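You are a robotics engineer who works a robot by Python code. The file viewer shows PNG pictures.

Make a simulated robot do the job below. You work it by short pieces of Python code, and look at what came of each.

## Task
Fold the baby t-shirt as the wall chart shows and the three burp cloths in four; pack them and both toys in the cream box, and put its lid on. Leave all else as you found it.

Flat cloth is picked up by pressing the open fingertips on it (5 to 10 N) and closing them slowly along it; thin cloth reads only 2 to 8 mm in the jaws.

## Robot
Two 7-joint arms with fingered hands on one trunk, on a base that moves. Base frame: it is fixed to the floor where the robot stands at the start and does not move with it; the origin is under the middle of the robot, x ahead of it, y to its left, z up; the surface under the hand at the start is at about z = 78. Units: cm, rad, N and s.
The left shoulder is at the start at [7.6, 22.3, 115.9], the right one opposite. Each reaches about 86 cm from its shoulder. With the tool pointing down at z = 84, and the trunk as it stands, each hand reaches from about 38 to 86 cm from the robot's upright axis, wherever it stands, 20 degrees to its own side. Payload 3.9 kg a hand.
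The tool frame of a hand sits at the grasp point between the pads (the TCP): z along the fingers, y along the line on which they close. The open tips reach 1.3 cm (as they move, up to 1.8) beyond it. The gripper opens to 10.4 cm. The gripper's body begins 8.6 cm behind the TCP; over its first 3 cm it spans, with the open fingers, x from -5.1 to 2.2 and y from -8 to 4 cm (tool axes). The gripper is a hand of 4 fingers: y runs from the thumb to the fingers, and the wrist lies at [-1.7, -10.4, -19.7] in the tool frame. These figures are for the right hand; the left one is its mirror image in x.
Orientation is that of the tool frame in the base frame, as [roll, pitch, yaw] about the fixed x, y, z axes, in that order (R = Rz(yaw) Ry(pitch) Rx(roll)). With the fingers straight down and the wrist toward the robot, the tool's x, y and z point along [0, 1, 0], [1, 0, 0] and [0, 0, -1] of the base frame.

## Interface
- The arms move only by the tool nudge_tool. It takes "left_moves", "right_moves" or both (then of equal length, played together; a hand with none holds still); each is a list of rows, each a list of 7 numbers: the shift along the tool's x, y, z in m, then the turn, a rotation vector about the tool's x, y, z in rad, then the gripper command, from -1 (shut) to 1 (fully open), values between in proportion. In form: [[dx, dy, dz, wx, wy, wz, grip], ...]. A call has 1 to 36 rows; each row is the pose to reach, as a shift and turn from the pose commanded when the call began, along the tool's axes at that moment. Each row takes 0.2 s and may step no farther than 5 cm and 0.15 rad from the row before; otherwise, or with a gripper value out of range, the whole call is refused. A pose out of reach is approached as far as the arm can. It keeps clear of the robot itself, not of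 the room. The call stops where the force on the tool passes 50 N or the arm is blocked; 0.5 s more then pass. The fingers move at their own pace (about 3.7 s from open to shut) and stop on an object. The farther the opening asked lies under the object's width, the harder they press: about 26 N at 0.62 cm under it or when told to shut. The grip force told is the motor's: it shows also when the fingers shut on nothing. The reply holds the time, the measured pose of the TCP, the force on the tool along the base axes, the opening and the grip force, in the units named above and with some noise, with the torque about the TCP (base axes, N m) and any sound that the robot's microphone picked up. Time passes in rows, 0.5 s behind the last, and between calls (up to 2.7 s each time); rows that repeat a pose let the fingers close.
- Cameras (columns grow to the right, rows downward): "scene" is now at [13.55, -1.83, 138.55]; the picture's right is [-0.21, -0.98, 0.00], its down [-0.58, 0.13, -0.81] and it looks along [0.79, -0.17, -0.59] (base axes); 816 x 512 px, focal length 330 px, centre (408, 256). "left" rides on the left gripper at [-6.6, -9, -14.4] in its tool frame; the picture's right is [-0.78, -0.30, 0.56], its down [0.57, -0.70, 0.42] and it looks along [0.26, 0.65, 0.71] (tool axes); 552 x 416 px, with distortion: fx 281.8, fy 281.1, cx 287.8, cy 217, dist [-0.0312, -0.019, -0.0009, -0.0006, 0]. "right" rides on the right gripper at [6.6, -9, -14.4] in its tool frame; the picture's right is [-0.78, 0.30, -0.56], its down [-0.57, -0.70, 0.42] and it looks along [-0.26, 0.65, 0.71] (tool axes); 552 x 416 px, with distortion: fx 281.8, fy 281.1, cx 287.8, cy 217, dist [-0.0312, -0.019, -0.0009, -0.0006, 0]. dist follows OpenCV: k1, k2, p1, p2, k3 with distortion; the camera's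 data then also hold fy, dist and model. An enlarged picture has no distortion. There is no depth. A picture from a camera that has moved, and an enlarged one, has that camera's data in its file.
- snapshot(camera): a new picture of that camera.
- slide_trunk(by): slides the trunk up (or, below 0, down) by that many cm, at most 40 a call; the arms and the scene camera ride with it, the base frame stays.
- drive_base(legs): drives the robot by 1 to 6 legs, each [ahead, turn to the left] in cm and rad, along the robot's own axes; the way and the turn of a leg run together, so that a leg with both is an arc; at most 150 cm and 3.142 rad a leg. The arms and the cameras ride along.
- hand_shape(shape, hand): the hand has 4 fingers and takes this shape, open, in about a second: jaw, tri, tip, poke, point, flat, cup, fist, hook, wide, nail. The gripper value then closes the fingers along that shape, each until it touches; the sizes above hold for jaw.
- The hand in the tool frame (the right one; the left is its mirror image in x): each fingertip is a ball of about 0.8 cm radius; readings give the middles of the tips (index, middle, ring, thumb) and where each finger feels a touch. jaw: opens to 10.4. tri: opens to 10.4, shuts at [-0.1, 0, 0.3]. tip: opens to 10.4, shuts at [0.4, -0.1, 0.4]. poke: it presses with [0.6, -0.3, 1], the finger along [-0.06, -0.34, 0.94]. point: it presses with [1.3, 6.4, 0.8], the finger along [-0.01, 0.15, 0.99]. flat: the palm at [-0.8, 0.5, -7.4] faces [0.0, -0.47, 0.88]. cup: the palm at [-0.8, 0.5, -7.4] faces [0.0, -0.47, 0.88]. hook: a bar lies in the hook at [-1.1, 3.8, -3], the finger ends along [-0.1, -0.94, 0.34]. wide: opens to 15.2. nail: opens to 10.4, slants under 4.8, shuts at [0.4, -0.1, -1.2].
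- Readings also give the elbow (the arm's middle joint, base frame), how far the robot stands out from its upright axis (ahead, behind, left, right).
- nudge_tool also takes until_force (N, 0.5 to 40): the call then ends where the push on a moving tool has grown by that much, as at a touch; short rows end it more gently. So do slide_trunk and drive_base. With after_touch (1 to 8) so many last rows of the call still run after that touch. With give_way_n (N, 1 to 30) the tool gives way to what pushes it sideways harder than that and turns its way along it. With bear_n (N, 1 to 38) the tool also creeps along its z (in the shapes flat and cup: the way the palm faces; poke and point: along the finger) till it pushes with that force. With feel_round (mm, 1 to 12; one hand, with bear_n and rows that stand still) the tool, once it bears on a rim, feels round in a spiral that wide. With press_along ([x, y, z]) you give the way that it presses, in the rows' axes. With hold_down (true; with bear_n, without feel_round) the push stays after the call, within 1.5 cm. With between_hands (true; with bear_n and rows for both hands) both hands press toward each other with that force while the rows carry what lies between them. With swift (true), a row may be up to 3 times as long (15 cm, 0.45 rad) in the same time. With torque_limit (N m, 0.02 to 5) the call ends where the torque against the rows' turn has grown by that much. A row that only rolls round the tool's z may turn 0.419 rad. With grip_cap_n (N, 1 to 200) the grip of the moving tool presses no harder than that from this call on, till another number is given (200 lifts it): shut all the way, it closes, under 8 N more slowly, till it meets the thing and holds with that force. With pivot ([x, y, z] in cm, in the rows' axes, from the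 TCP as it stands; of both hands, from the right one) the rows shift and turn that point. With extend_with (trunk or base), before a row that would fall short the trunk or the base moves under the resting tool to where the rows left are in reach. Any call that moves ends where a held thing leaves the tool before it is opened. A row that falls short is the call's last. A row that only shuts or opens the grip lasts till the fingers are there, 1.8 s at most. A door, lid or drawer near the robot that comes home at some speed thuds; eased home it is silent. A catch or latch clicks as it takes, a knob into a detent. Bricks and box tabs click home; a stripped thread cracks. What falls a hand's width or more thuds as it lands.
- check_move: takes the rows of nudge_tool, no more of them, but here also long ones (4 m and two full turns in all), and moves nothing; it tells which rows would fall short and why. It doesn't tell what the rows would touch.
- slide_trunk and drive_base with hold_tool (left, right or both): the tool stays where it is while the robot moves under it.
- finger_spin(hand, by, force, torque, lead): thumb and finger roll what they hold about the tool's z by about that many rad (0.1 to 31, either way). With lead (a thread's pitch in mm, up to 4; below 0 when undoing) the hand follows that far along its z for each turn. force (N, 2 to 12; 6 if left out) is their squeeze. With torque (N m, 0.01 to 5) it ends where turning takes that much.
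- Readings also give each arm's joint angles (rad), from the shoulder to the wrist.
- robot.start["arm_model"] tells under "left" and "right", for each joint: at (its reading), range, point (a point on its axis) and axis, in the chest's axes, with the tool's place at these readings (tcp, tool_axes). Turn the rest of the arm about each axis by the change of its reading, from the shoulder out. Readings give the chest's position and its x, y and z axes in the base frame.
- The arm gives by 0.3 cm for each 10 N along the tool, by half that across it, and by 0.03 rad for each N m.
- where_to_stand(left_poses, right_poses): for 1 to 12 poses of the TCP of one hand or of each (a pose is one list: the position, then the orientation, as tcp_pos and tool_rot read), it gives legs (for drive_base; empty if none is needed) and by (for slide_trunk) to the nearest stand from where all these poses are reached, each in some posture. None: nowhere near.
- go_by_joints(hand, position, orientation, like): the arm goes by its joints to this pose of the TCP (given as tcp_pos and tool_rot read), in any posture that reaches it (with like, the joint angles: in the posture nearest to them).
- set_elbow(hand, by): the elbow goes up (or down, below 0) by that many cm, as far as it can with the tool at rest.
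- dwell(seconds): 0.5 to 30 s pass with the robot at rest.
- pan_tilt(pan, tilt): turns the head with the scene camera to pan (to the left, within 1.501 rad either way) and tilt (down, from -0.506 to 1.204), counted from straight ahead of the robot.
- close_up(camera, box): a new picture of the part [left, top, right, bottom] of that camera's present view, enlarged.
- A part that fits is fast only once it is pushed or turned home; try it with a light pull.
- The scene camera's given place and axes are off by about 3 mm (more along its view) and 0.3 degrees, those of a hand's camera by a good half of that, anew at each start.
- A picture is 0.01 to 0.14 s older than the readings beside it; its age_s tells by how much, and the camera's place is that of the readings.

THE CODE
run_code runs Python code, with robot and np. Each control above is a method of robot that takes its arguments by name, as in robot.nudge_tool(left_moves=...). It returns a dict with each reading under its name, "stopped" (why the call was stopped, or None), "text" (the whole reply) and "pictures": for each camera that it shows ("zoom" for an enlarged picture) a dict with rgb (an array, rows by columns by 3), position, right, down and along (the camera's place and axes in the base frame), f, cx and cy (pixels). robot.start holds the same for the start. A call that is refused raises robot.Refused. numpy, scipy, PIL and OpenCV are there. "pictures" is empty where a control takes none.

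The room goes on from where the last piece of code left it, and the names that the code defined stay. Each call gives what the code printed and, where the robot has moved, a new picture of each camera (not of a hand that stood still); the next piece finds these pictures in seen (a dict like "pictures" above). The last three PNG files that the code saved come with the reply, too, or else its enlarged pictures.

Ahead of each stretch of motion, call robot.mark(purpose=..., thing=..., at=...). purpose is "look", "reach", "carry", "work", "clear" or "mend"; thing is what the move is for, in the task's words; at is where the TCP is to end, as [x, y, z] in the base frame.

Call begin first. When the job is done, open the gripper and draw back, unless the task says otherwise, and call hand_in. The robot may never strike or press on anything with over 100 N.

Request:
begin()

```text
The code runs in /workdir/runs/start0.
clock: 0.0
left_tcp_pos: [50.09, 24.82, 101.64]
left_tool_rot: [3.135, -0.002, 1.575]
left_wrist_force: [0.0, 0.0, 0.0]
left_moment: [0.0, 0.0, 0.0]
left_finger_gap: 10.36
left_gripper_force: 0.0
left_shape: jaw
left_fingertips: [[-1.22, 5.8, 0.3], [1.19, 5.98, 0.46], [3.45, 6.01, 0.07], [0.02, -5.93, 0.18]]
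left_joint angles: [0.33, 0.782, -0.096, 2.396, 0.665, -1.829, 0.695]
left_elbow: [18.8, 41.8, 97.39]
right_tcp_pos: [47.67, -16.3, 98.13]
right_tool_rot: [-3.141, -0.009, 1.572]
right_wrist_force: [0.0, 0.0, 0.0]
right_moment: [0.0, 0.0, 0.0]
right_finger_gap: 10.36
right_gripper_force: 0.0
right_shape: jaw
right_fingertips: [[1.22, 5.92, 0.29], [-1.1, 5.96, 0.37], [-3.56, 5.93, 0.03], [-0.03, -6.01, 0.06]]
right_joint angles: [0.342, 0.562, -0.372, 2.449, 0.354, -1.916, 0.777]
right_elbow: [19.79, -36.01, 93.31]
trunk travel left (down, up): [-61.0, 33.0]
robot x, y, heading: [0.23, 0.11, -0.0]
stands out: [58.0, 24.0, 49.0, 44.0]
chest position: [0.01, -0.01, 115.77]
chest axes: [[1.0, 0.0, -0.0001], [0.0, 1.0, -0.0001], [0.0001, 0.0001, 1.0]]
head pan, tilt: [-0.213, 0.635]
at 0 s; pictures: scene, right, left
```

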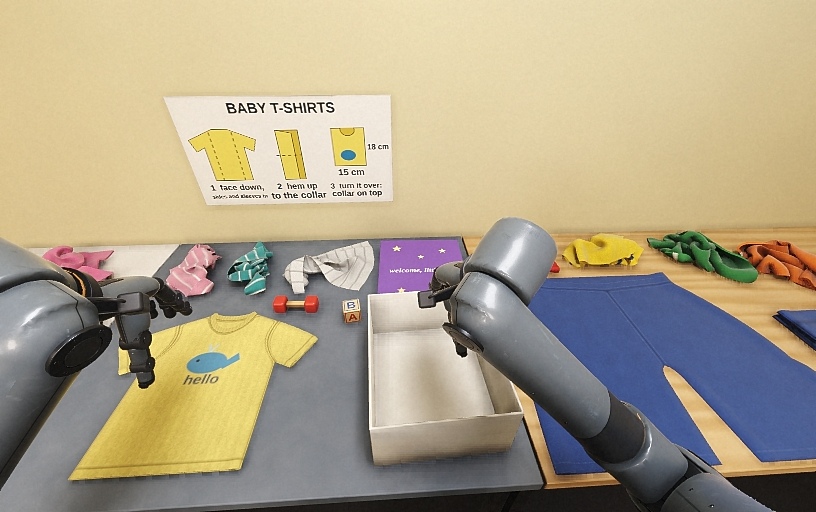

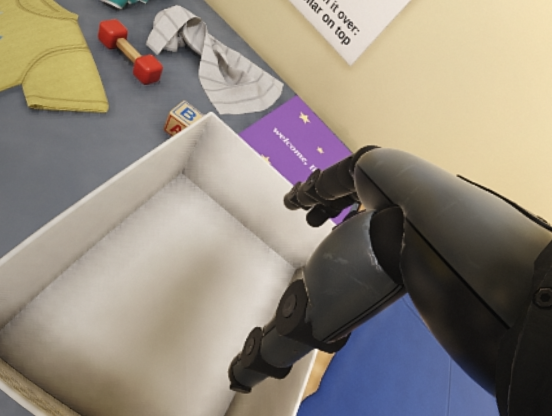

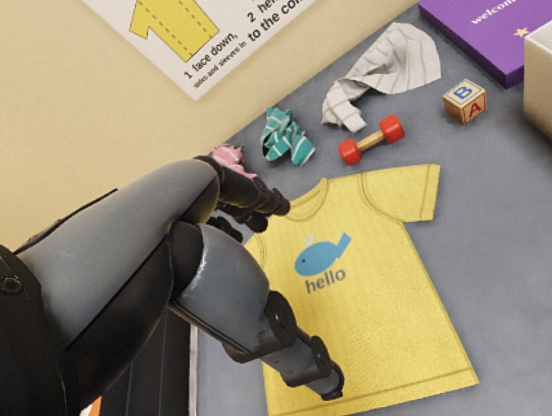

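```python
import numpy as np, json
from PIL import Image
print(robot.start.keys())
print(robot.start['text'] if 'text' in robot.start else '')
for k,v in robot.start['pictures'].items():
    print(k,{a:b for a,b in v.items() if a!='rgb'})
print(robot.start['arm_model'])
r=robot.close_up(camera='scene',box=[150,80,410,220])
Image.fromarray(r['pictures']['zoom']['rgb']).save('chart.png')
print({a:b for a,b in r['pictures']['zoom'].items() if a!='rgb'})
r=robot.close_up(camera='scene',box=[140,220,480,340])
Image.fromarray(r['pictures']['zoom']['rgb']).save('back.png')
r=robot.close_up(camera='scene',box=[40,290,380,512])
Image.fromarray(r['pictures']['zoom']['rgb']).save('shirt.png')
```

```text
dict_keys(['stopped', 'text', 'clock', 'left_tcp_pos', 'left_tool_rot', 'left_wrist_force', 'left_moment', 'left_finger_gap', 'left_gripper_force', 'left_shape', 'left_fingertips', 'left_joint angles', 'left_elbow', 'right_tcp_pos', 'right_tool_rot', 'right_wrist_force', 'right_moment', 'right_finger_gap', 'right_gripper_force', 'right_shape', 'right_fingertips', 'right_joint angles', 'right_elbow', 'trunk travel left (down, up)', 'robot x, y, heading', 'stands out', 'chest position', 'chest axes', 'head pan, tilt', 'pictures', 'arm_model'])
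clock: 0.0
left_tcp_pos: [50.09, 24.82, 101.64]
left_tool_rot: [3.135, -0.002, 1.575]
left_wrist_force: [0.0, 0.0, 0.0]
left_moment: [0.0, 0.0, 0.0]
left_finger_gap: 10.36
left_gripper_force: 0.0
left_shape: jaw
left_fingertips: [[-1.22, 5.8, 0.3], [1.19, 5.98, 0.46], [3.45, 6.01, 0.07], [0.02, -5.93, 0.18]]
left_joint angles: [0.33, 0.782, -0.096, 2.396, 0.665, -1.829, 0.695]
left_elbow: [18.8, 41.8, 97.39]
right_tcp_pos: [47.67, -16.3, 98.13]
right_tool_rot: [-3.141, -0.009, 1.572]
right_wrist_force: [0.0, 0.0, 0.0]
right_moment: [0.0, 0.0, 0.0]
right_finger_gap: 10.36
right_gripper_force: 0.0
right_shape: jaw
right_fingertips: [[1.22, 5.92, 0.29], [-1.1, 5.96, 0.37], [-3.56, 5.93, 0.03], [-0.03, -6.01, 0.06]]
right_joint angles: [0.342, 0.562, -0.372, 2.449, 0.354, -1.916, 0.777]
right_elbow: [19.79, -36.01, 93.31]
trunk travel left (down, up): [-61.0, 33.0]
robot x, y, heading: [0.23, 0.11, -0.0]
stands out: [58.0, 24.0, 49.0, 44.0]
chest position: [0.01, -0.01, 115.77]
chest axes: [[1.0, 0.0, -0.0001], [0.0, 1.0, -0.0001], [0.0001, 0.0001, 1.0]]
head pan, tilt: [-0.213, 0.635]
scene {'position': array([ 13.55,  -1.83, 138.55]), 'right': array([-2.112e-01, -9.774e-01,  1.000e-04]), 'down': array([-0.5797,  0.1252, -0.8052]), 'along': array([ 0.787 , -0.1701, -0.5931]), 'f': 330.2, 'cx': 408.0, 'cy': 256.0, 'age_s': 0.088}
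right {'position': array([ 38.72,  -9.78, 112.64]), 'right': array([ 0.2971, -0.7792,  0.5519]), 'down': array([-0.7002, -0.5709, -0.4289]), 'along': array([ 0.6492, -0.259 , -0.7151]), 'f': 281.8, 'cx': 287.8, 'cy': 217.0, 'fy': 281.1, 'dist': array([-0.0312, -0.019 , -0.0009, -0.0006,  0.    ]), 'model': 'radial', 'age_s': 0.101}
left {'position': array([ 41.  ,  18.01, 116.  ]), 'right': array([-0.2901, -0.777 , -0.5587]), 'down': array([-0.7004,  0.5702, -0.4293]), 'along': array([ 0.6522,  0.2667, -0.7096]), 'f': 281.8, 'cx': 287.8, 'cy': 217.0, 'fy': 281.1, 'dist': array([-0.0312, -0.019 , -0.0009, -0.0006,  0.    ]), 'model': 'radial', 'age_s': 0.093}
{'left': {'at': [0.33022, 0.78243, -0.09529, 2.39669, 0.66462, -1.82945, 0.69499], 'range': [[-1.15192, 2.96706], [-0.40143, 2.56563], [-2.56563, 2.56563], [0.03491, 2.51327], [-2.86234, 2.86234], [-2.00713, 2.00713], [-3.00197, 3.00197]], 'point': [[6.98, 15.35, 0.01], [7.65, 22.27, 0.12], [10.14, 28.26, -5.64], [18.81, 41.76, -18.34], [26.24, 36.05, -12.03], [39.49, 26.44, 5.5], [42.82, 26.46, 1.13]], 'axis': [[0.0, -0.9553, -0.2956], [0.9459, -0.0958, 0.3099], [-0.2873, -0.6909, 0.6634], [0.0599, -0.7042, -0.7074], [-0.4369, 0.6187, -0.6529], [-0.5064, -0.7691, -0.3899], [-0.6069, -0.0033, 0.7947]], 'slides': [False, False, False, False, False, False, False], 'tcp': [50.06, 24.83, -14.08], 'tool_axes': [[-0.0033, 1.0, 0.0016], [1.0, 0.0033, 0.0064], [0.0064, 0.0016, -1.0]]}, 'right': {'at': [0.34243, 0.5613, -0.37245, 2.4487, 0.35483, -1.91655, 0.77615], 'range': [[-1.15192, 2.96706], [-0.40143, 2.56563], [-2.56563, 2.56563], [0.03491, 2.51327], [-2.86234, 2.86234], [-2.00713, 2.00713], [-3.00197, 3.00197]], 'point': [[6.98, -15.36, 0.01], [7.67, -22.28, 0.12], [10.49, -26.75, -6.76], [19.77, -35.99, -22.48], [26.08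, -28.92, -16.31], [37.19, -18.18, 2.02], [40.5, -18.14, -2.37]], 'axis': [[0.0, -0.9554, 0.2955], [-0.9419, -0.0992, -0.321], [0.3246, -0.5156, -0.793], [0.2619, -0.7566, 0.5991], [0.3308, 0.6536, 0.6807], [0.5606, -0.7164, 0.4154], [0.6021, 0.0082, -0.7984]], 'slides': [False, False, False, False, False, False, False], 'tcp': [47.64, -16.31, -17.61], 'tool_axes': [[-0.0017, 1.0, 0.009], [1.0, 0.0017, 0.0004], [0.0004, 0.009, -1.0]]}}
{'position': array([ 13.55,  -1.83, 138.55]), 'right': array([-2.112e-01, -9.774e-01,  1.000e-04]), 'down': array([-0.5797,  0.1252, -0.8052]), 'along': array([ 0.787 , -0.1701, -0.5931]), 'f': 1036.3, 'cx': 809.7, 'cy': 588.7, 'age_s': 0.088}
at 0 s; pictures: chart.png, back.png, shirt.png
```

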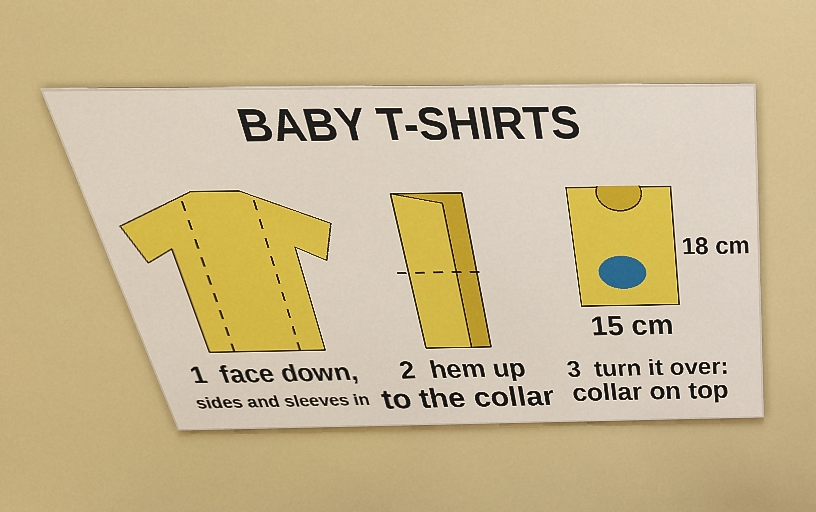

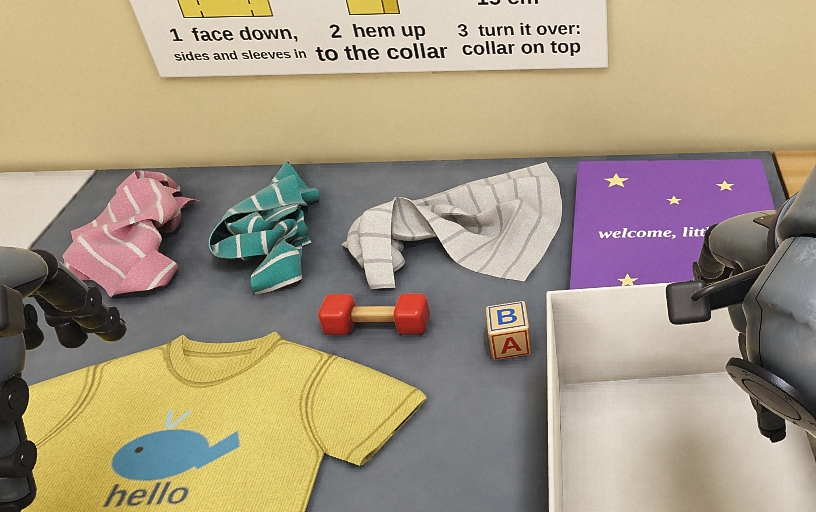

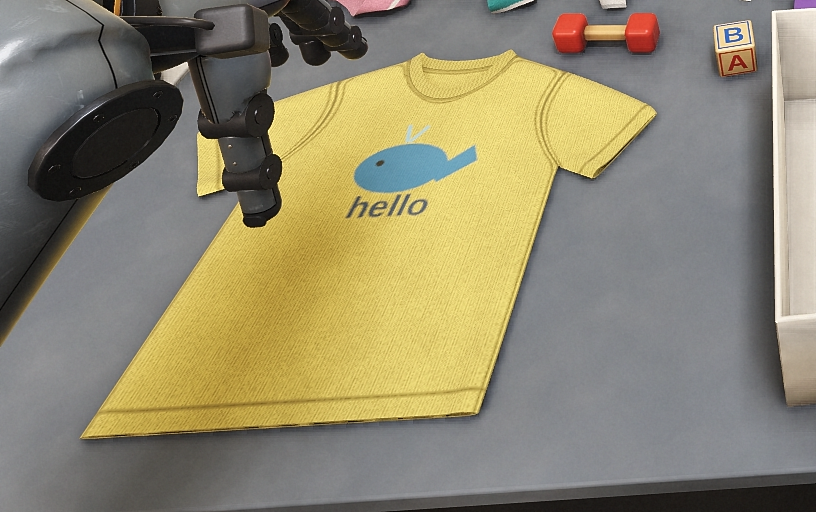

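```python
import cv2
from scipy.spatial.transform import Rotation as Rot
def proj(p,P):
    P=np.asarray(P,float); d=P-p['position']
    x=d@p['right']; y=d@p['down']; z=d@p['along']
    x=x/z; y=y/z
    if 'dist' in p:
        k1,k2,p1,p2,k3=p['dist']; r2=x*x+y*y; f=1+k1*r2+k2*r2**2+k3*r2**3
        x,y=x*f+2*p1*x*y+p2*(r2+2*x*x), y*f+p1*(r2+2*y*y)+2*p2*x*y
        bad=r2>2.2
    else: bad=np.zeros_like(z,bool)
    u=p['f']*x+p['cx']; v=p.get('fy',p['f'])*y+p['cy']
    u=np.where((z>0)&~bad,u,-1e4)
    return np.stack([u,v],-1)
def ray(p,u,v):
    x=(u-p['cx'])/p['f']; y=(v-p['cy'])/p.get('fy',p['f'])
    if 'dist' in p:
        K=np.array([[p['f'],0,p['cx']],[0,p['fy'],p['cy']],[0,0,1]])
        x,y=cv2.undistortPoints(np.array([[[u,v]]],float),K,np.array(p['dist']))[0,0]
    d=p['along']+x*p['right']+y*p['down']
    return d/np.linalg.norm(d)
def bp(p,u,v,z=78):
    d=ray(p,u,v); t=(z-p['position'][2])/d[2]
    return np.round(p['position']+t*d,2)
def tri(*obs):
    A=np.zeros((3,3));b=np.zeros(3)
    for p,u,v in obs:
        d=ray(p,u,v);M=np.eye(3)-np.outer(d,d);A+=M;b+=M@p['position']
    X=np.linalg.solve(A,b)
    err=[np.linalg.norm(np.cross(X-p['position'],ray(p,u,v))) for p,u,v in obs]
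    return np.round(X,2),np.round(err,2)
def top(p,x0=20,x1=100,y0=-45,y1=60,z=78,s=10,name=None,grid=5,pts=None):
    W=int((y1-y0)*s);H=int((x1-x0)*s)
    yy,xx=np.meshgrid(y1-np.arange(W)/s,x1-np.arange(H)/s)
    uv=proj(p,np.stack([xx,yy,np.full_like(xx,z)],-1)).astype(np.float32)
    im=cv2.remap(np.ascontiguousarray(p['rgb']),uv[...,0],uv[...,1],cv2.INTER_CUBIC)
    if grid:
        ov=im.copy()
        for x in range(int(np.ceil(x0/grid)*grid),int(x1)+1,grid):
            r=int((x1-x)*s);cv2.line(ov,(0,r),(W,r),(255,255,255) if x%10 else (255,0,0),1)
        for y in range(int(np.ceil(y0/grid)*grid),int(y1)+1,grid):
            c=int((y1-y)*s);cv2.line(ov,(c,0),(c,H),(255,255,255) if y%10 else (255,0,0),1)
        im=cv2.addWeighted(ov,0.3,im,0.7,0)
        for x in range(int(np.ceil(x0/grid)*grid),int(x1)+1,grid):
            cv2.putText(im,str(x),(2,int((x1-x)*s)+4),0,0.42,(0,255,255),1)
        for y in range(int(np.ceil(y0/grid)*grid),int(y1)+1,grid):
            cv2.putText(im,str(y),(int((y1-y)*s)-8,12),0,0.42,(0,255,255),1)
    if pts is not None:
        for q in pts: cv2.circle(im,(int((y1-q[1])*s),int((x1-q[0])*s)),4,(255,0,255),1)
    if name: Image.fromarray(im).save(name)
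    return im
def zoom(cam,box,name=None):
    p=robot.close_up(camera=cam,box=[int(b) for b in box])['pictures']['zoom']
    if name: Image.fromarray(p['rgb']).save(name)
    return p
S0=robot.start['pictures']
top(S0['scene'],name='top.png');top(S0['left'],name='topL.png');top(S0['right'],name='topR.png')
print(tri((S0['scene'],351,305),(S0['left'],463,93),(S0['right'],187,114)))
print(tri((S0['scene'],318,339),(S0['left'],441,165),(S0['right'],108,111)))
print(tri((S0['scene'],368,295),(S0['right'],212,112)))
```

```text
(array([70.78, -0.51, 82.82]), array([0.3 , 0.03, 0.32]))
(array([65.43,  7.55, 79.3 ]), array([0.18, 0.05, 0.14]))
(array([65.96, -4.39, 89.84]), array([0.18, 0.18]))
at 0 s; pictures: top.png, topL.png, topR.png
```

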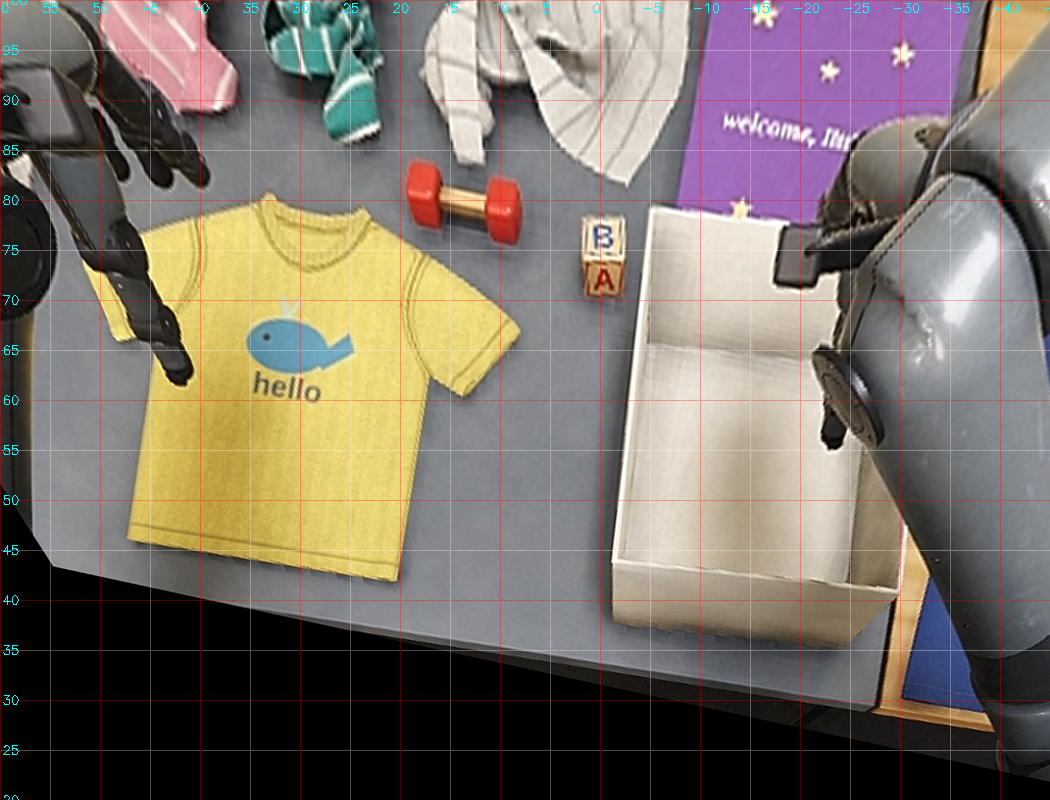

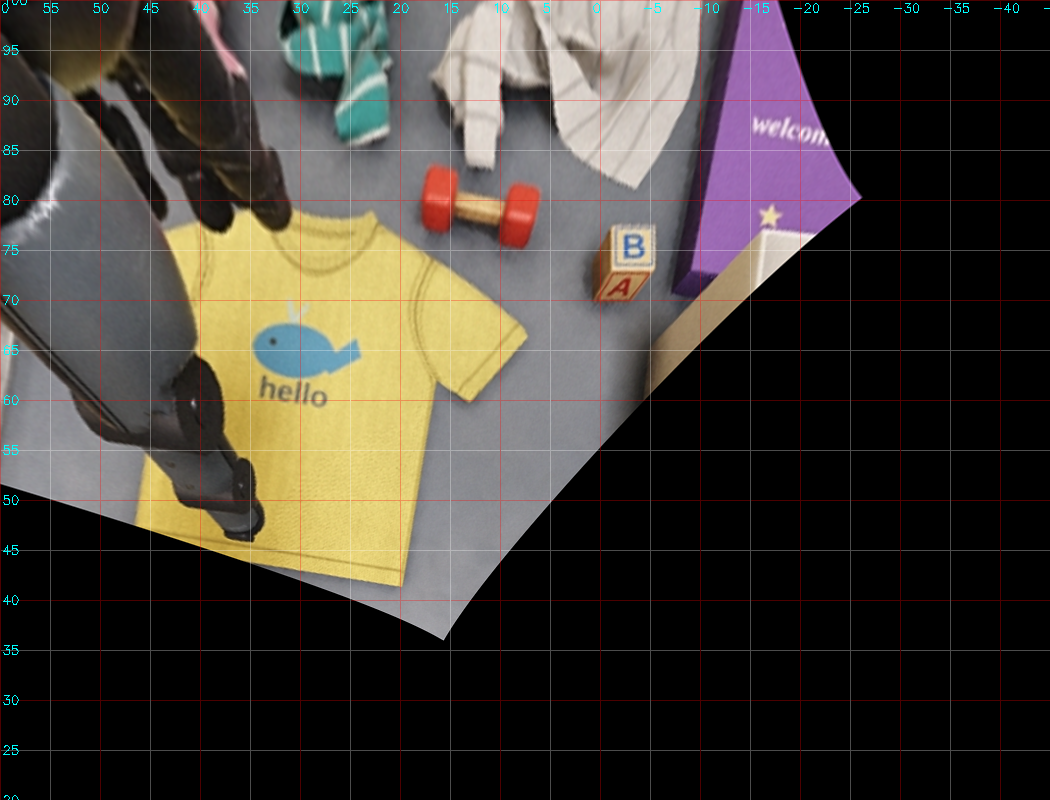

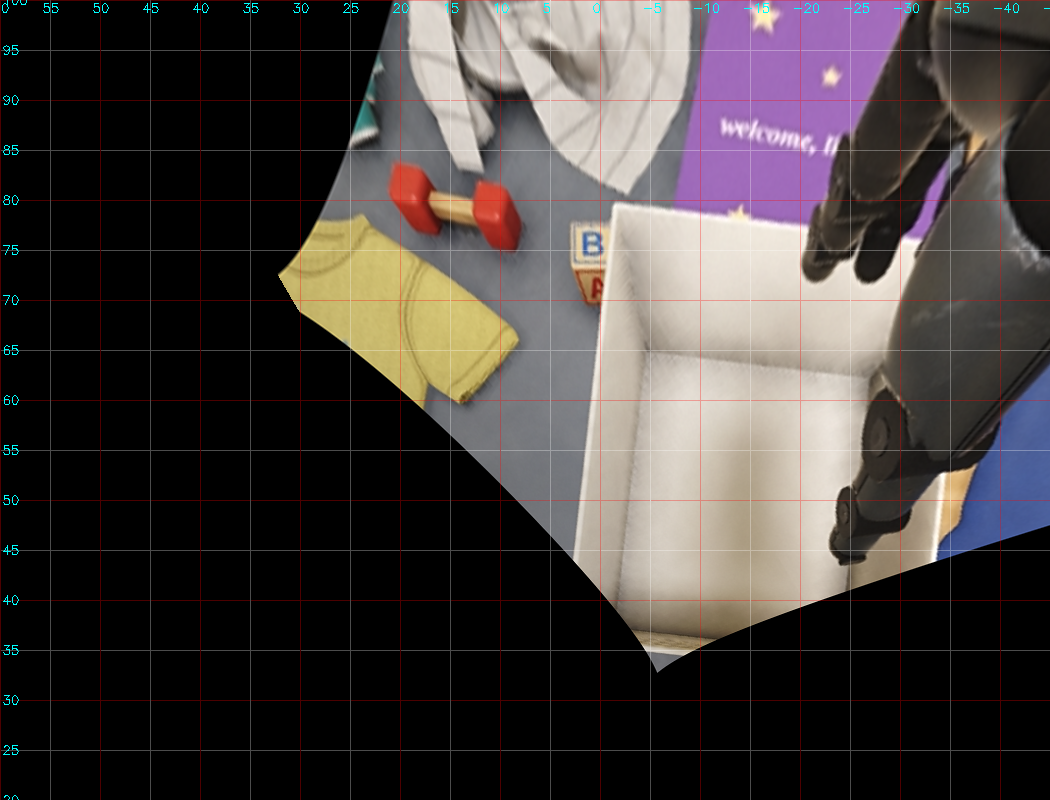

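```python
robot.mark(purpose="look",thing="table and floor in front of it",at=[50.09,24.82,101.64])
r=robot.pan_tilt(pan=0.35,tilt=0.95)
print(r['text'][-400:])
S1=r['pictures']
print(S1.keys())
```

```text
3, 0.03], [-0.03, -6.01, 0.06]]
right_joint angles: [0.342, 0.562, -0.372, 2.449, 0.354, -1.916, 0.777]
right_elbow: [19.79, -36.01, 93.31]
trunk travel left (down, up): [-61.0, 33.0]
robot x, y, heading: [0.23, 0.11, -0.0]
stands out: [58.0, 24.0, 49.0, 44.0]
chest position: [0.01, -0.01, 115.77]
chest axes: [[1.0, 0.0, -0.0001], [0.0, 1.0, 0.0], [0.0001, 0.0, 1.0]]
head pan, tilt: [0.349, 0.949]
dict_keys([])
at 1 s; pictures: scene
```

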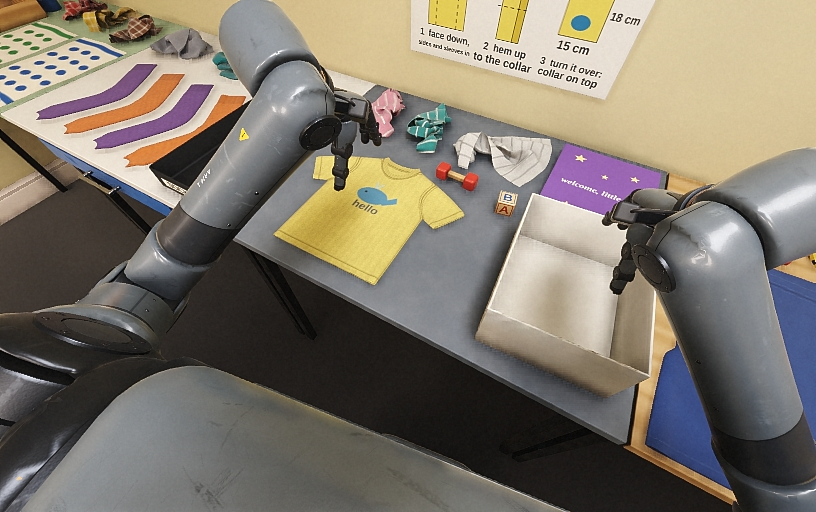

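```python
S1=seen
p=S1['scene']
e1=bp(p,240,241);e2=bp(p,622,443);print(e1,e2,np.arctan2(-(e1[0]-e2[0]),e1[1]-e2[1]))
p0=S0['scene']
print(bp(p0,200,509),bp(p0,543,485),bp(p0,181,244),bp(p0,464,237))
TH=-0.152
Ut=np.array([np.cos(TH),np.sin(TH),0]);Vt=np.array([-np.sin(TH),np.cos(TH),0]);Zt=np.array([0,0,1.])
RT=np.stack([Ut,Vt,Zt],1)
def W(u,v=None,z=None):
    q=np.array(u,float) if v is None else np.array([u,v,z],float)
    return q@RT.T
def T(P): return np.round(np.asarray(P,float)@RT,2)
def tcam(p):
    q=dict(p)
    for k in ['position','right','down','along']: q[k]=np.asarray(p[k])@RT
    return q
def ttop(p,u0=25,u1=110,v0=-30,v1=75,**k): return top(tcam(p),u0,u1,v0,v1,**k)
def tbp(p,u,v,z=78): return bp(tcam(p),u,v,z)
ttop(p0,name='a.png');ttop(p,name='b.png')
z=zoom('scene',[255,125,485,300]); ttop(z,30,85,10,70,s=15,name='c.png')
```

```text
[41.93 53.42 78.  ] [ 28.95 -26.28  78.  ] -0.16144333177614395
[37.36 25.27 78.  ] [ 29.25 -27.22  78.  ] [115.91  51.57  78.  ] [100.43 -39.82  78.  ]
at 1 s; pictures: a.png, b.png, c.png
```

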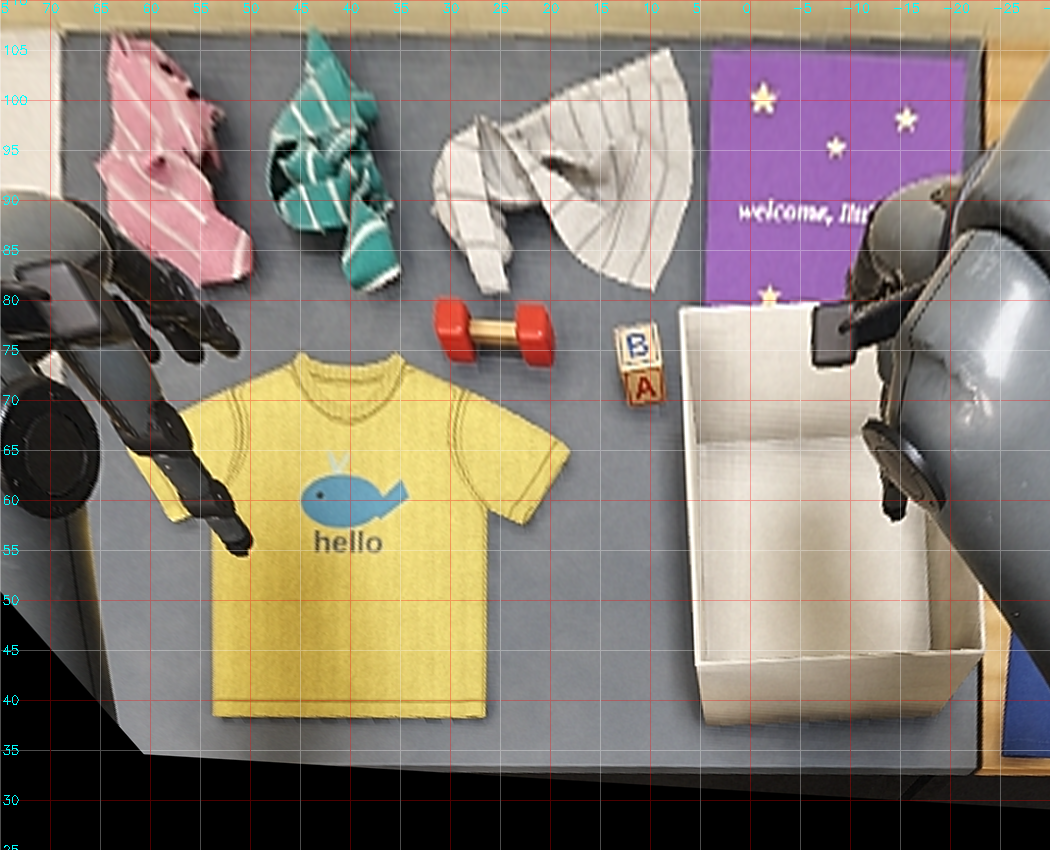

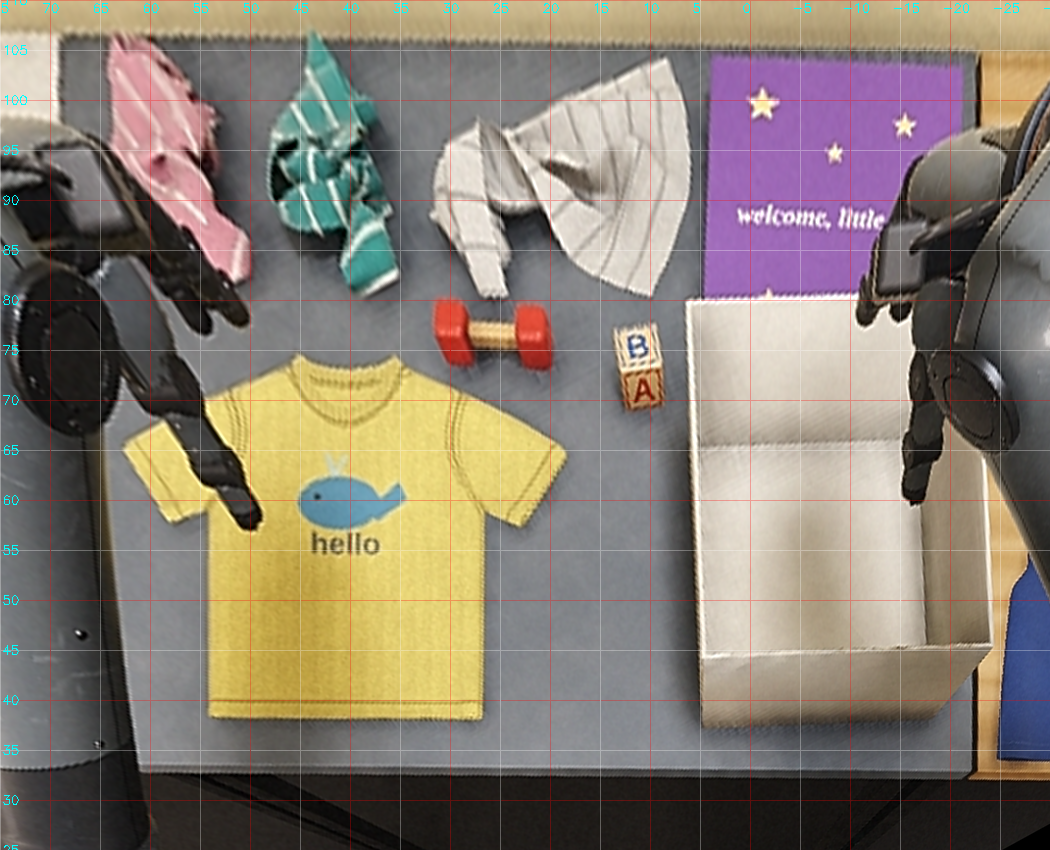

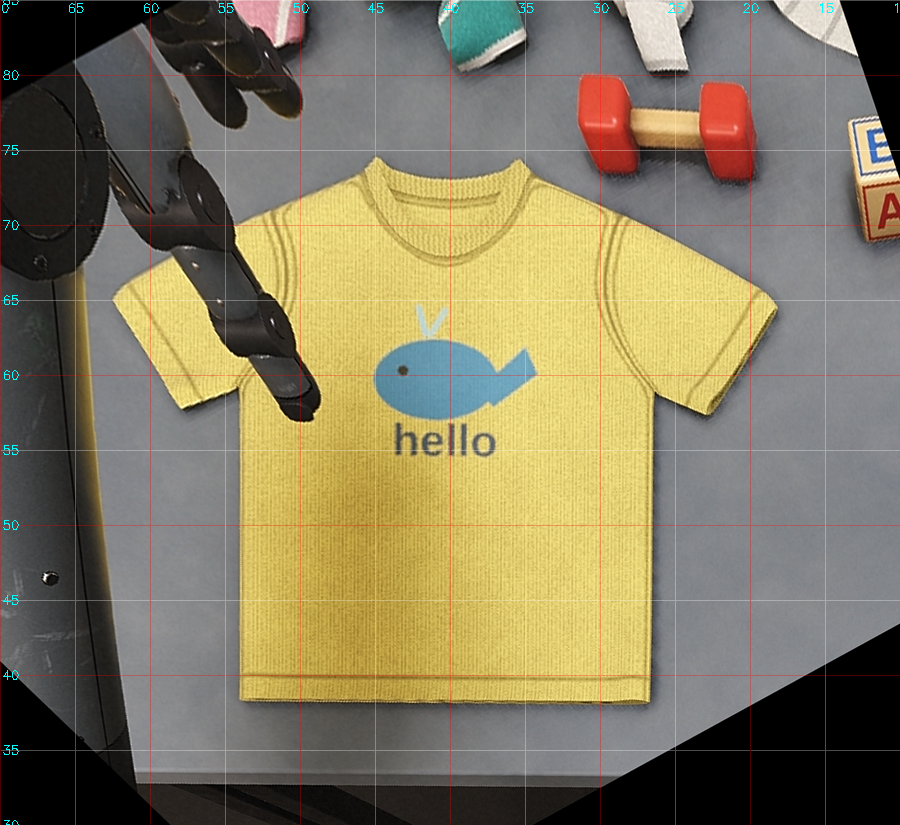

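```python
from scipy.optimize import least_squares
from scipy.spatial.transform import Slerp
AM=robot.start['arm_model']
def fk(side,q):
    m=AM[side];R=np.eye(3);t=np.zeros(3);pts=[]
    for i in range(7):
        a=np.array(m['axis'][i]);a=a/np.linalg.norm(a);c=np.array(m['point'][i])
        pts.append(R@c+t)
        Ri=Rot.from_rotvec(a*(q[i]-m['at'][i])).as_matrix()
        t=R@(c-Ri@c)+t;R=R@Ri
    return R@np.array(m['tcp'])+t,R@np.array(m['tool_axes']).T,np.array(pts)
def ik(side,P,R,q0=None,w=0.02):
    m=AM[side];lo,hi=np.array(m['range']).T
    q0=np.array(m['at'] if q0 is None else q0);q0=np.clip(q0,lo+0.031,hi-0.031)
    def f(q):
        p,r,_=fk(side,q)
        return np.r_[p-P,20*Rot.from_matrix(r@R.T).as_rotvec(),w*10*(q-q0)]
    s=least_squares(f,q0,bounds=(lo+0.03,hi-0.03),max_nfev=60)
    return s.x,np.linalg.norm(s.fun[:6])
R0=np.array([[0,1,0],[1,0,0],[0,0,-1.]]).T
def ori(yaw=0,tilt=0,roll=0):
    # table frame, degrees. yaw: thumb->fingers direction from +u toward +v; tilt>0: fingertips swing toward the finger side (wrist lower); roll about tool y
    return Rot.from_euler('z',yaw,degrees=True).as_matrix()@R0@Rot.from_euler('x',-tilt,degrees=True).as_matrix()@Rot.from_euler('y',roll,degrees=True).as_matrix()
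print(ori(0,30).round(2))
def reach(side,P,R,stand,zc=115.8,q0=None):
    Rb=Rot.from_euler('z',stand[2]).as_matrix()
    return ik(side,Rb.T@(np.array(P,float)-[stand[0],stand[1],zc]),Rb.T@R,q0)
for zc in (115.8,125):
  for yaw in (0,45,90):
    print('zc',zc,'yaw',yaw)
    for u in (30,35,40,50,60,70,75,80,85):
        print(u,[round(reach('right',[u,v,79],ori(yaw),(0,0,0),zc)[1],1) for v in (-45,-30,-15,0,15,25)])
z=robot.start
zoom('scene',[365,75,465,160],'a.png');zoom('scene',[445,115,565,195],'b.png')
```

```text
[[ 0.    0.87  0.5 ]
 [ 1.    0.    0.  ]
 [ 0.    0.5  -0.87]]
zc 115.8 yaw 0
30 [np.float64(0.0), np.float64(0.3), np.float64(0.4), np.float64(0.0), np.float64(0.0), np.float64(0.0)]
35 [np.float64(0.0), np.float64(0.0), np.float64(0.0), np.float64(0.0), np.float64(0.0), np.float64(0.0)]
40 [np.float64(0.0), np.float64(0.0), np.float64(0.0), np.float64(0.0), np.float64(0.0), np.float64(0.0)]
50 [np.float64(0.0), np.float64(0.0), np.float64(0.0), np.float64(0.0), np.float64(0.0), np.float64(0.0)]
60 [np.float64(0.0), np.float64(0.0), np.float64(0.0), np.float64(0.0), np.float64(0.0), np.float64(0.1)]
70 [np.float64(0.0), np.float64(0.0), np.float64(0.0), np.float64(0.0), np.float64(0.2), np.float64(4.6)]
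75 [np.float64(0.0), np.float64(0.0), np.float64(0.0), np.float64(0.0), np.float64(3.1), np.float64(7.6)]
80 [np.float64(2.8), np.float64(0.1), np.float64(0.0), np.float64(1.7), np.float64(6.5), np.float64(10.9)]
85 [np.float64(6.4), np.float64(3.6), np.float64(3.2), np.float64(5.4), np.float64(10.1), np.float64(14.3)]
zc 115.8 yaw 45
30 [np.float64(0.0), np.float64(0.5), np.float64(2.1), np.float64(0.0), np.float64(0.0), np.float64(0.0)]
35 [np.float64(0.0), np.float64(0.0), np.float64(0.0), np.float64(0.0), np.float64(0.0), np.float64(0.0)]
40 [np.float64(0.0), np.float64(0.0), np.float64(0.0), np.float64(0.0), np.float64(0.0), np.float64(0.0)]
50 [np.float64(0.0), np.float64(0.0), np.float64(0.0), np.float64(0.0), np.float64(0.0), np.float64(0.0)]
60 [np.float64(0.0), np.float64(0.0), np.float64(0.0), np.float64(0.0), np.float64(0.0), np.float64(0.0)]
70 [np.float64(1.1), np.float64(0.0), np.float64(0.0), np.float64(0.0), np.float64(0.2), np.float64(4.0)]
75 [np.float64(4.1), np.float64(0.4), np.float64(0.0), np.float64(0.1), np.float64(3.4), np.float64(7.3)]
80 [np.float64(7.2), np.float64(3.7), np.float64(2.3), np.float64(3.3), np.float64(6.9), np.float64(10.7)]
85 [np.float64(10.4), np.float64(7.1), np.float64(5.9), np.float64(7.0), np.float64(10.6), np.float64(14.3)]
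zc 115.8 yaw 90
30 [np.float64(0.0), np.float64(0.0), np.float64(0.0), np.float64(0.0), np.float64(0.0), np.float64(0.0)]
35 [np.float64(0.0), np.float64(0.0), np.float64(0.0), np.float64(0.0), np.float64(0.0), np.float64(0.0)]
40 [np.float64(0.0), np.float64(0.0), np.float64(0.0), np.float64(0.0), np.float64(0.0), np.float64(0.0)]
50 [np.float64(0.0), np.float64(0.0), np.float64(0.0), np.float64(0.0), np.float64(0.0), np.float64(0.0)]
60 [np.float64(0.6), np.float64(0.0), np.float64(0.0), np.float64(0.0), np.float64(0.0), np.float64(1.7)]
70 [np.float64(6.1), np.float64(2.4), np.float64(0.8), np.float64(1.4), np.float64(4.4), np.float64(7.6)]
75 [np.float64(9.1), np.float64(5.6), np.float64(4.0), np.float64(4.7), np.float64(7.6), np.float64(10.8)]
80 [np.float64(12.1), np.float64(8.8), np.float64(7.4), np.float64(8.0), np.float64(10.9), np.float64(14.1)]
85 [np.float64(15.2), np.float64(12.1), np.float64(10.8), np.float64(11.5), np.float64(14.4), np.float64(17.5)]
zc 125 yaw 0
30 [np.float64(0.0), np.float64(0.0), np.float64(0.0), np.float64(0.0), np.float64(0.0), np.float64(0.0)]
35 [np.float64(0.0), np.float64(0.0), np.float64(0.0), np.float64(0.0), np.float64(0.0), np.float64(0.0)]
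40 [np.float64(0.0), np.float64(0.0), np.float64(0.0), np.float64(0.0), np.float64(0.0), np.float64(0.0)]
50 [np.float64(0.0), np.float64(0.0), np.float64(0.0), np.float64(0.0), np.float64(0.0), np.float64(0.0)]
60 [np.float64(0.0), np.float64(0.0), np.float64(0.0), np.float64(0.0), np.float64(0.0), np.float64(2.2)]
70 [np.float64(0.0), np.float64(0.0), np.float64(0.0), np.float64(0.0), np.float64(2.7), np.float64(7.4)]
75 [np.float64(2.0), np.float64(0.0), np.float64(0.0), np.float64(0.8), np.float64(5.9), np.float64(10.5)]
80 [np.float64(5.5), np.float64(2.5), np.float64(2.1), np.float64(4.5), np.float64(9.3), np.float64(13.8)]
85 [np.float64(9.2), np.float64(6.3), np.float64(6.0), np.float64(8.3), np.float64(13.0), np.float64(17.2)]
zc 125 yaw 45
30 [np.float64(0.0), np.float64(0.0), np.float64(0.0), np.float64(0.0), np.float64(0.0), np.float64(0.0)]
35 [np.float64(0.0), np.float64(0.0), np.float64(0.0), np.float64(0.0), np.float64(0.0), np.float64(0.0)]
40 [np.float64(0.0), np.float64(0.0), np.float64(0.0), np.float64(0.0), np.float64(0.0), np.float64(0.0)]
50 [np.float64(0.0), np.float64(0.0), np.float64(0.0), np.float64(0.0), np.float64(0.0), np.float64(0.0)]
60 [np.float64(0.0), np.float64(0.0), np.float64(0.0), np.float64(0.0), np.float64(0.0), np.float64(0.7)]
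70 [np.float64(3.4), np.float64(0.0), np.float64(0.0), np.float64(0.0), np.float64(2.7), np.float64(6.8)]
75 [np.float64(6.3), np.float64(2.7), np.float64(1.2), np.float64(2.3), np.float64(6.1), np.float64(10.1)]
80 [np.float64(9.5), np.float64(6.0), np.float64(4.8), np.float64(5.9), np.float64(9.7), np.float64(13.6)]
85 [np.float64(12.8), np.float64(9.6), np.float64(8.4), np.float64(9.7), np.float64(13.4), np.float64(17.2)]
zc 125 yaw 90
30 [np.float64(0.0), np.float64(0.0), np.float64(0.0), np.float64(0.0), np.float64(0.0), np.float64(0.0)]
35 [np.float64(0.0), np.float64(0.0), np.float64(0.0), np.float64(0.0), np.float64(0.0), np.float64(0.0)]
40 [np.float64(0.0), np.float64(0.0), np.float64(0.0), np.float64(0.0), np.float64(0.0), np.float64(0.0)]
50 [np.float64(0.0), np.float64(0.0), np.float64(0.0), np.float64(0.0), np.float64(0.0), np.float64(0.0)]
60 [np.float64(2.7), np.float64(0.0), np.float64(0.0), np.float64(0.0), np.float64(0.6), np.float64(4.1)]
70 [np.float64(8.1), np.float64(4.5), np.float64(3.0), np.float64(3.7), np.float64(6.7), np.float64(10.1)]
75 [np.float64(11.0), np.float64(7.6), np.float64(6.2), np.float64(6.9), np.float64(10.0), np.float64(13.3)]
80 [np.float64(14.0), np.float64(10.8), np.float64(9.5), np.float64(10.3), np.float64(13.3), np.float64(16.6)]
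85 [np.float64(17.2), np.float64(14.1), np.float64(12.9), np.float64(13.8), np.float64(16.8), np.float64(20.1)]
at 1 s; pictures: a.png, b.png
```

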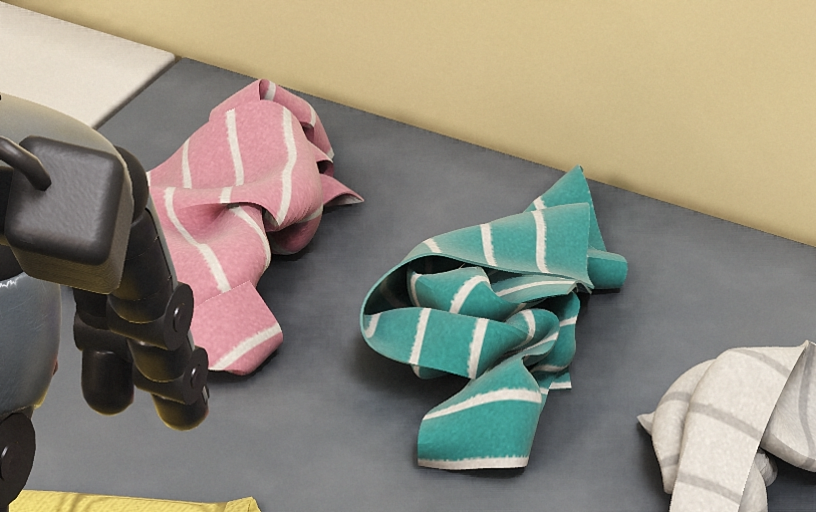

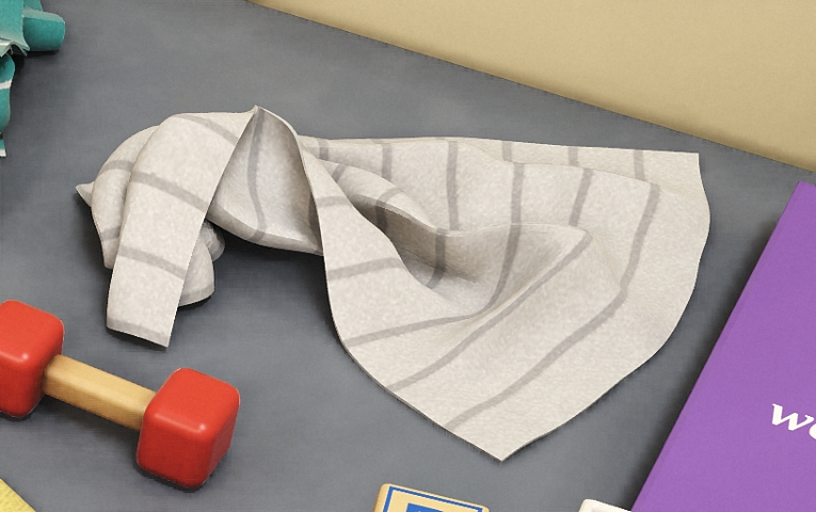

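```python
from scipy.interpolate import CubicSpline, PchipInterpolator
ST=dict(robot.start); LOG=[]
def upd(r):
    global ST
    ST={k:v for k,v in r.items() if k!='pictures'}; LOG.append(ST); return r
upd(r)
GR={'left':1.0,'right':1.0}
def pose(side):
    return np.array(ST[side+'_tcp_pos'])@RT, RT.T@Rot.from_euler('xyz',ST[side+'_tool_rot']).as_matrix()
def g_of(cm): return float(np.clip(cm/10.4*2-1,-1,1))
def unori(R):
    y=R[:,1]; 
    e=Rot.from_matrix(R@R0.T).as_euler('ZYX',degrees=True)
    return np.round([e[0],-e[1],e[2]],1)
def show(sides=('left','right')):
    for s in sides:
        P,R=pose(s)
        print(s,'P',P.round(2),'ori',unori(R),'gap',ST[s+'_finger_gap'],'gf',ST[s+'_gripper_force'],'F',T(ST[s+'_wrist_force']),'elb',T(ST[s+'_elbow']).round(0))
    x,y,h=ST['robot x, y, heading']
    print('stopped',ST['stopped'],'| base',T([x,y,0])[:2],round(h-TH,3),'zc',ST['chest position'][2],'t',ST['clock'])
def mark(purpose,thing,P): robot.mark(purpose=purpose,thing=thing,at=[float(a) for a in W(P).round(1)])
def curve(side,wps,K=400):
    # wps: list of (P,R,g); smooth curve by waypoint index from the present pose
    P0,Rc=pose(side);Ps=[P0];Rs=[Rc];gs=[GR[side]]
    for w in wps:
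        Ps.append(np.array(w[0],float) if w[0] is not None else Ps[-1]);Rs.append(w[1] if w[1] is not None else Rs[-1]);gs.append(w[2] if len(w)>2 and w[2] is not None else gs[-1])
    return np.array(Ps),Rs,np.array(gs)
def plan(L=None,R=None,step=3.0,rstep=0.12,ease=True,hold=0,n=None):
    C={s:curve(s,w) for s,w in (('left',L),('right',R)) if w}
    m=len(next(iter(C.values()))[0])
    seg=np.zeros(m-1)
    for s,(Ps,Rs,gs) in C.items():
        assert len(Ps)==m
        d=np.linalg.norm(np.diff(Ps,axis=0),axis=1)/step
        a=np.array([Rot.from_matrix(Rs[i].T@Rs[i+1]).magnitude() for i in range(m-1)])/rstep
        seg=np.maximum(seg,np.maximum(d,a))
    seg=np.maximum(seg,0.3);t=np.r_[0,np.cumsum(seg)]
    N=n or int(np.ceil(t[-1]+(2 if ease else 0)))
    while True:
        w=np.ones(N)
        if ease and N>=4: w[0]=w[-1]=0.35;w[1]=w[-2]=0.75
        tt=np.minimum(np.cumsum(w)/w.sum()*t[-1],t[-1])
        out={};ok=True
        for s,(Ps,Rs,gs) in C.items():
            Pi=PchipInterpolator(t,Ps)(tt) if m>2 else Ps[0]+np.outer(tt/t[-1],Ps[1]-Ps[0])
            Ri=Slerp(t,Rot.from_matrix(np.array(Rs)))(tt).as_matrix();gi=np.interp(tt,t,gs)
            out[s]=[(Pi[i],Ri[i],gi[i]) for i in range(N)]+[(Pi[-1],Ri[-1],gi[-1])]*hold
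            dP=np.linalg.norm(np.diff(np.vstack([Ps[0],Pi]),axis=0),axis=1).max()
            RR=[Rs[0]]+list(Ri);dR=max(Rot.from_matrix(RR[i].T@RR[i+1]).magnitude() for i in range(N))
            if dP>4.9 or dR>0.147: ok=False
        if ok: return out
        N+=1
def rows(side,seq,ref=None):
    P0,Rc=ref or pose(side)
    return [[float(a) for a in np.r_[Rc.T@(P-P0)/100,Rot.from_matrix(Rc.T@Rr).as_rotvec(),np.clip(g,-1,1)]] for P,Rr,g in seq]
def check(pl):
    N=len(next(iter(pl.values())));idx=np.unique(np.linspace(0,N-1,min(N,36)).round().astype(int))
    r=robot.check_move(**{s+'_moves':rows(s,[q[i] for i in idx]) for s,q in pl.items()})
    print('check:',r['text'][:900]);return r
def run(pl,quiet=False,**kw):
    N=len(next(iter(pl.values())));nch=int(np.ceil(N/36));sz=int(np.ceil(N/nch))
    for i in range(0,N,sz):
        r=upd(robot.nudge_tool(**{s+'_moves':rows(s,q[i:i+sz]) for s,q in pl.items()},**kw))
        for s,q in pl.items(): GR[s]=float(q[i:i+sz][-1][2])
        if r['stopped']: break
    if not quiet: show(list(pl))
    return r
def extra(r):
    keys=set(robot.start.keys())
    print({k:v for k,v in r.items() if k not in keys and k!='pictures'})
tgt=W(5,40,0);x,y,h=ST['robot x, y, heading']
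ang=np.arctan2(tgt[1]-y,tgt[0]-x);dist=np.hypot(tgt[1]-y,tgt[0]-x);print(ang,dist)
mark('reach','baby t-shirt',[55,65,110])
upd(robot.slide_trunk(by=8));show()
r=upd(robot.drive_base(legs=[[0,float(ang-h)],[float(dist),0],[0,float(TH-ang)]]));show();extra(r)
r=upd(robot.pan_tilt(pan=0,tilt=0.9))
```

```text
1.2992057825868153 40.14316248792844
left P [ 45.82  32.17 109.57] ori [8.9 0.3 0.1] gap 10.36 gf 0.1 F [-0.02  0.1  -0.1 ] elb [ 12.  44. 105.]
right P [ 49.6   -8.91 106.05] ori [ 8.8 -0.   0.5] gap 10.36 gf 0.1 F [0.05 0.31 0.  ] elb [ 25. -33. 101.]
stopped None | base [0.21 0.14] 0.152 zc 123.8 t 2.9
left P [ 55.41  64.1  109.63] ori [-0.5  0.4  0.1] gap 10.36 gf 0.0 F [0. 0. 0.] elb [ 24.  81. 105.]
right P [ 52.46  22.96 106.09] ori [-0.6 -0.   0.5] gap 10.36 gf 0.2 F [ 0.02 -0.1   0.2 ] elb [ 24.   4. 101.]
stopped None | base [ 4.77 39.83] -0.008 zc 123.79 t 12.3
{}
at 14 s; pictures: scene, right, left
```

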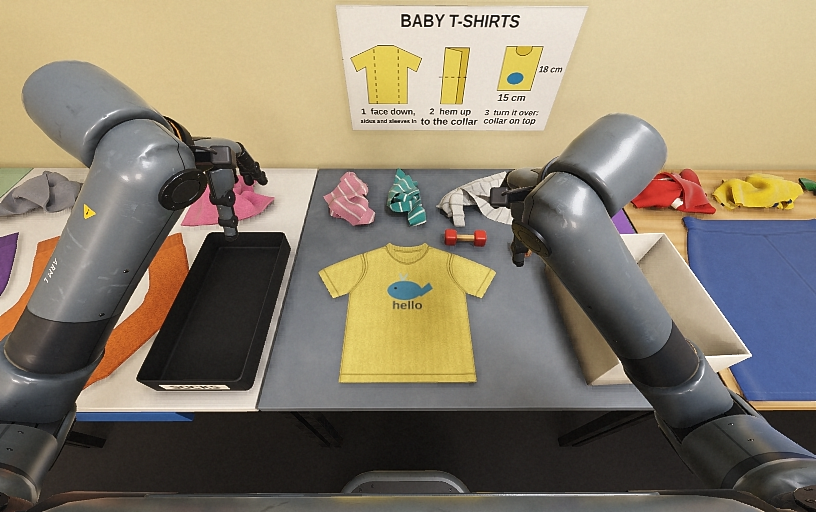

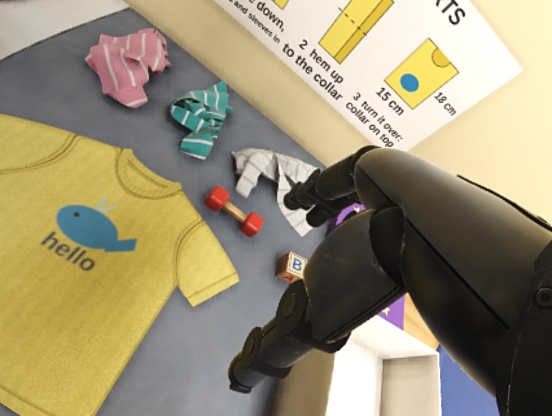

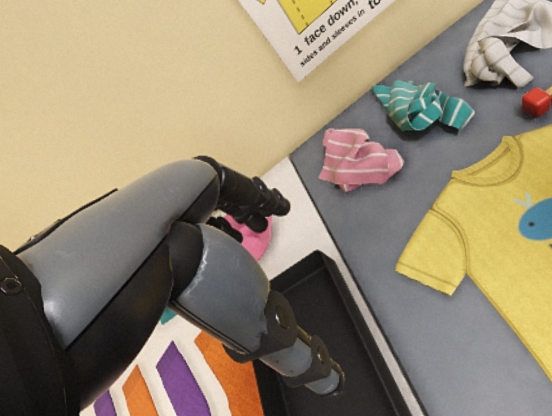

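```python
S2=seen
z=zoom('scene',[290,225,540,395]); ttop(z,30,85,10,70,s=15,name='a.png',z=78.3)
ttop(seen['right'],30,85,10,70,s=15,name='b.png',z=78.3)
ttop(seen['left'],30,85,10,70,s=15,name='c.png',z=78.3)
pl=plan(L=[([69,52,80],ori(0),0),([55,52,118],ori(0),0),([70,52,116],ori(0),0),([38,52,80],ori(0),0)],R=[([69,29,80],ori(0),0),([55,29,118],ori(0),0),([70,29,116],ori(0),0),([38,29,80],ori(0),0)])
r=check(pl);extra(r)
```

```text
check: every row is in reach
left fingertips at the last pose, as now bent (base frame): [[51.1, 43.5, 79.7], [51.6, 45.8, 79.6], [51.9, 48.1, 80.0], [39.6, 46.5, 79.9]]
right fingertips at the last pose, as now bent (base frame): [[48.0, 23.2, 79.7], [47.7, 20.9, 79.6], [47.3, 18.5, 80.0], [36.0, 23.8, 79.9]]
{'every row is in reach': '', 'left fingertips at the last pose, as now bent (base frame)': [[51.1, 43.5, 79.7], [51.6, 45.8, 79.6], [51.9, 48.1, 80.0], [39.6, 46.5, 79.9]], 'right fingertips at the last pose, as now bent (base frame)': [[48.0, 23.2, 79.7], [47.7, 20.9, 79.6], [47.3, 18.5, 80.0], [36.0, 23.8, 79.9]]}
at 14 s; pictures: scene, a.png, b.png, c.png
```

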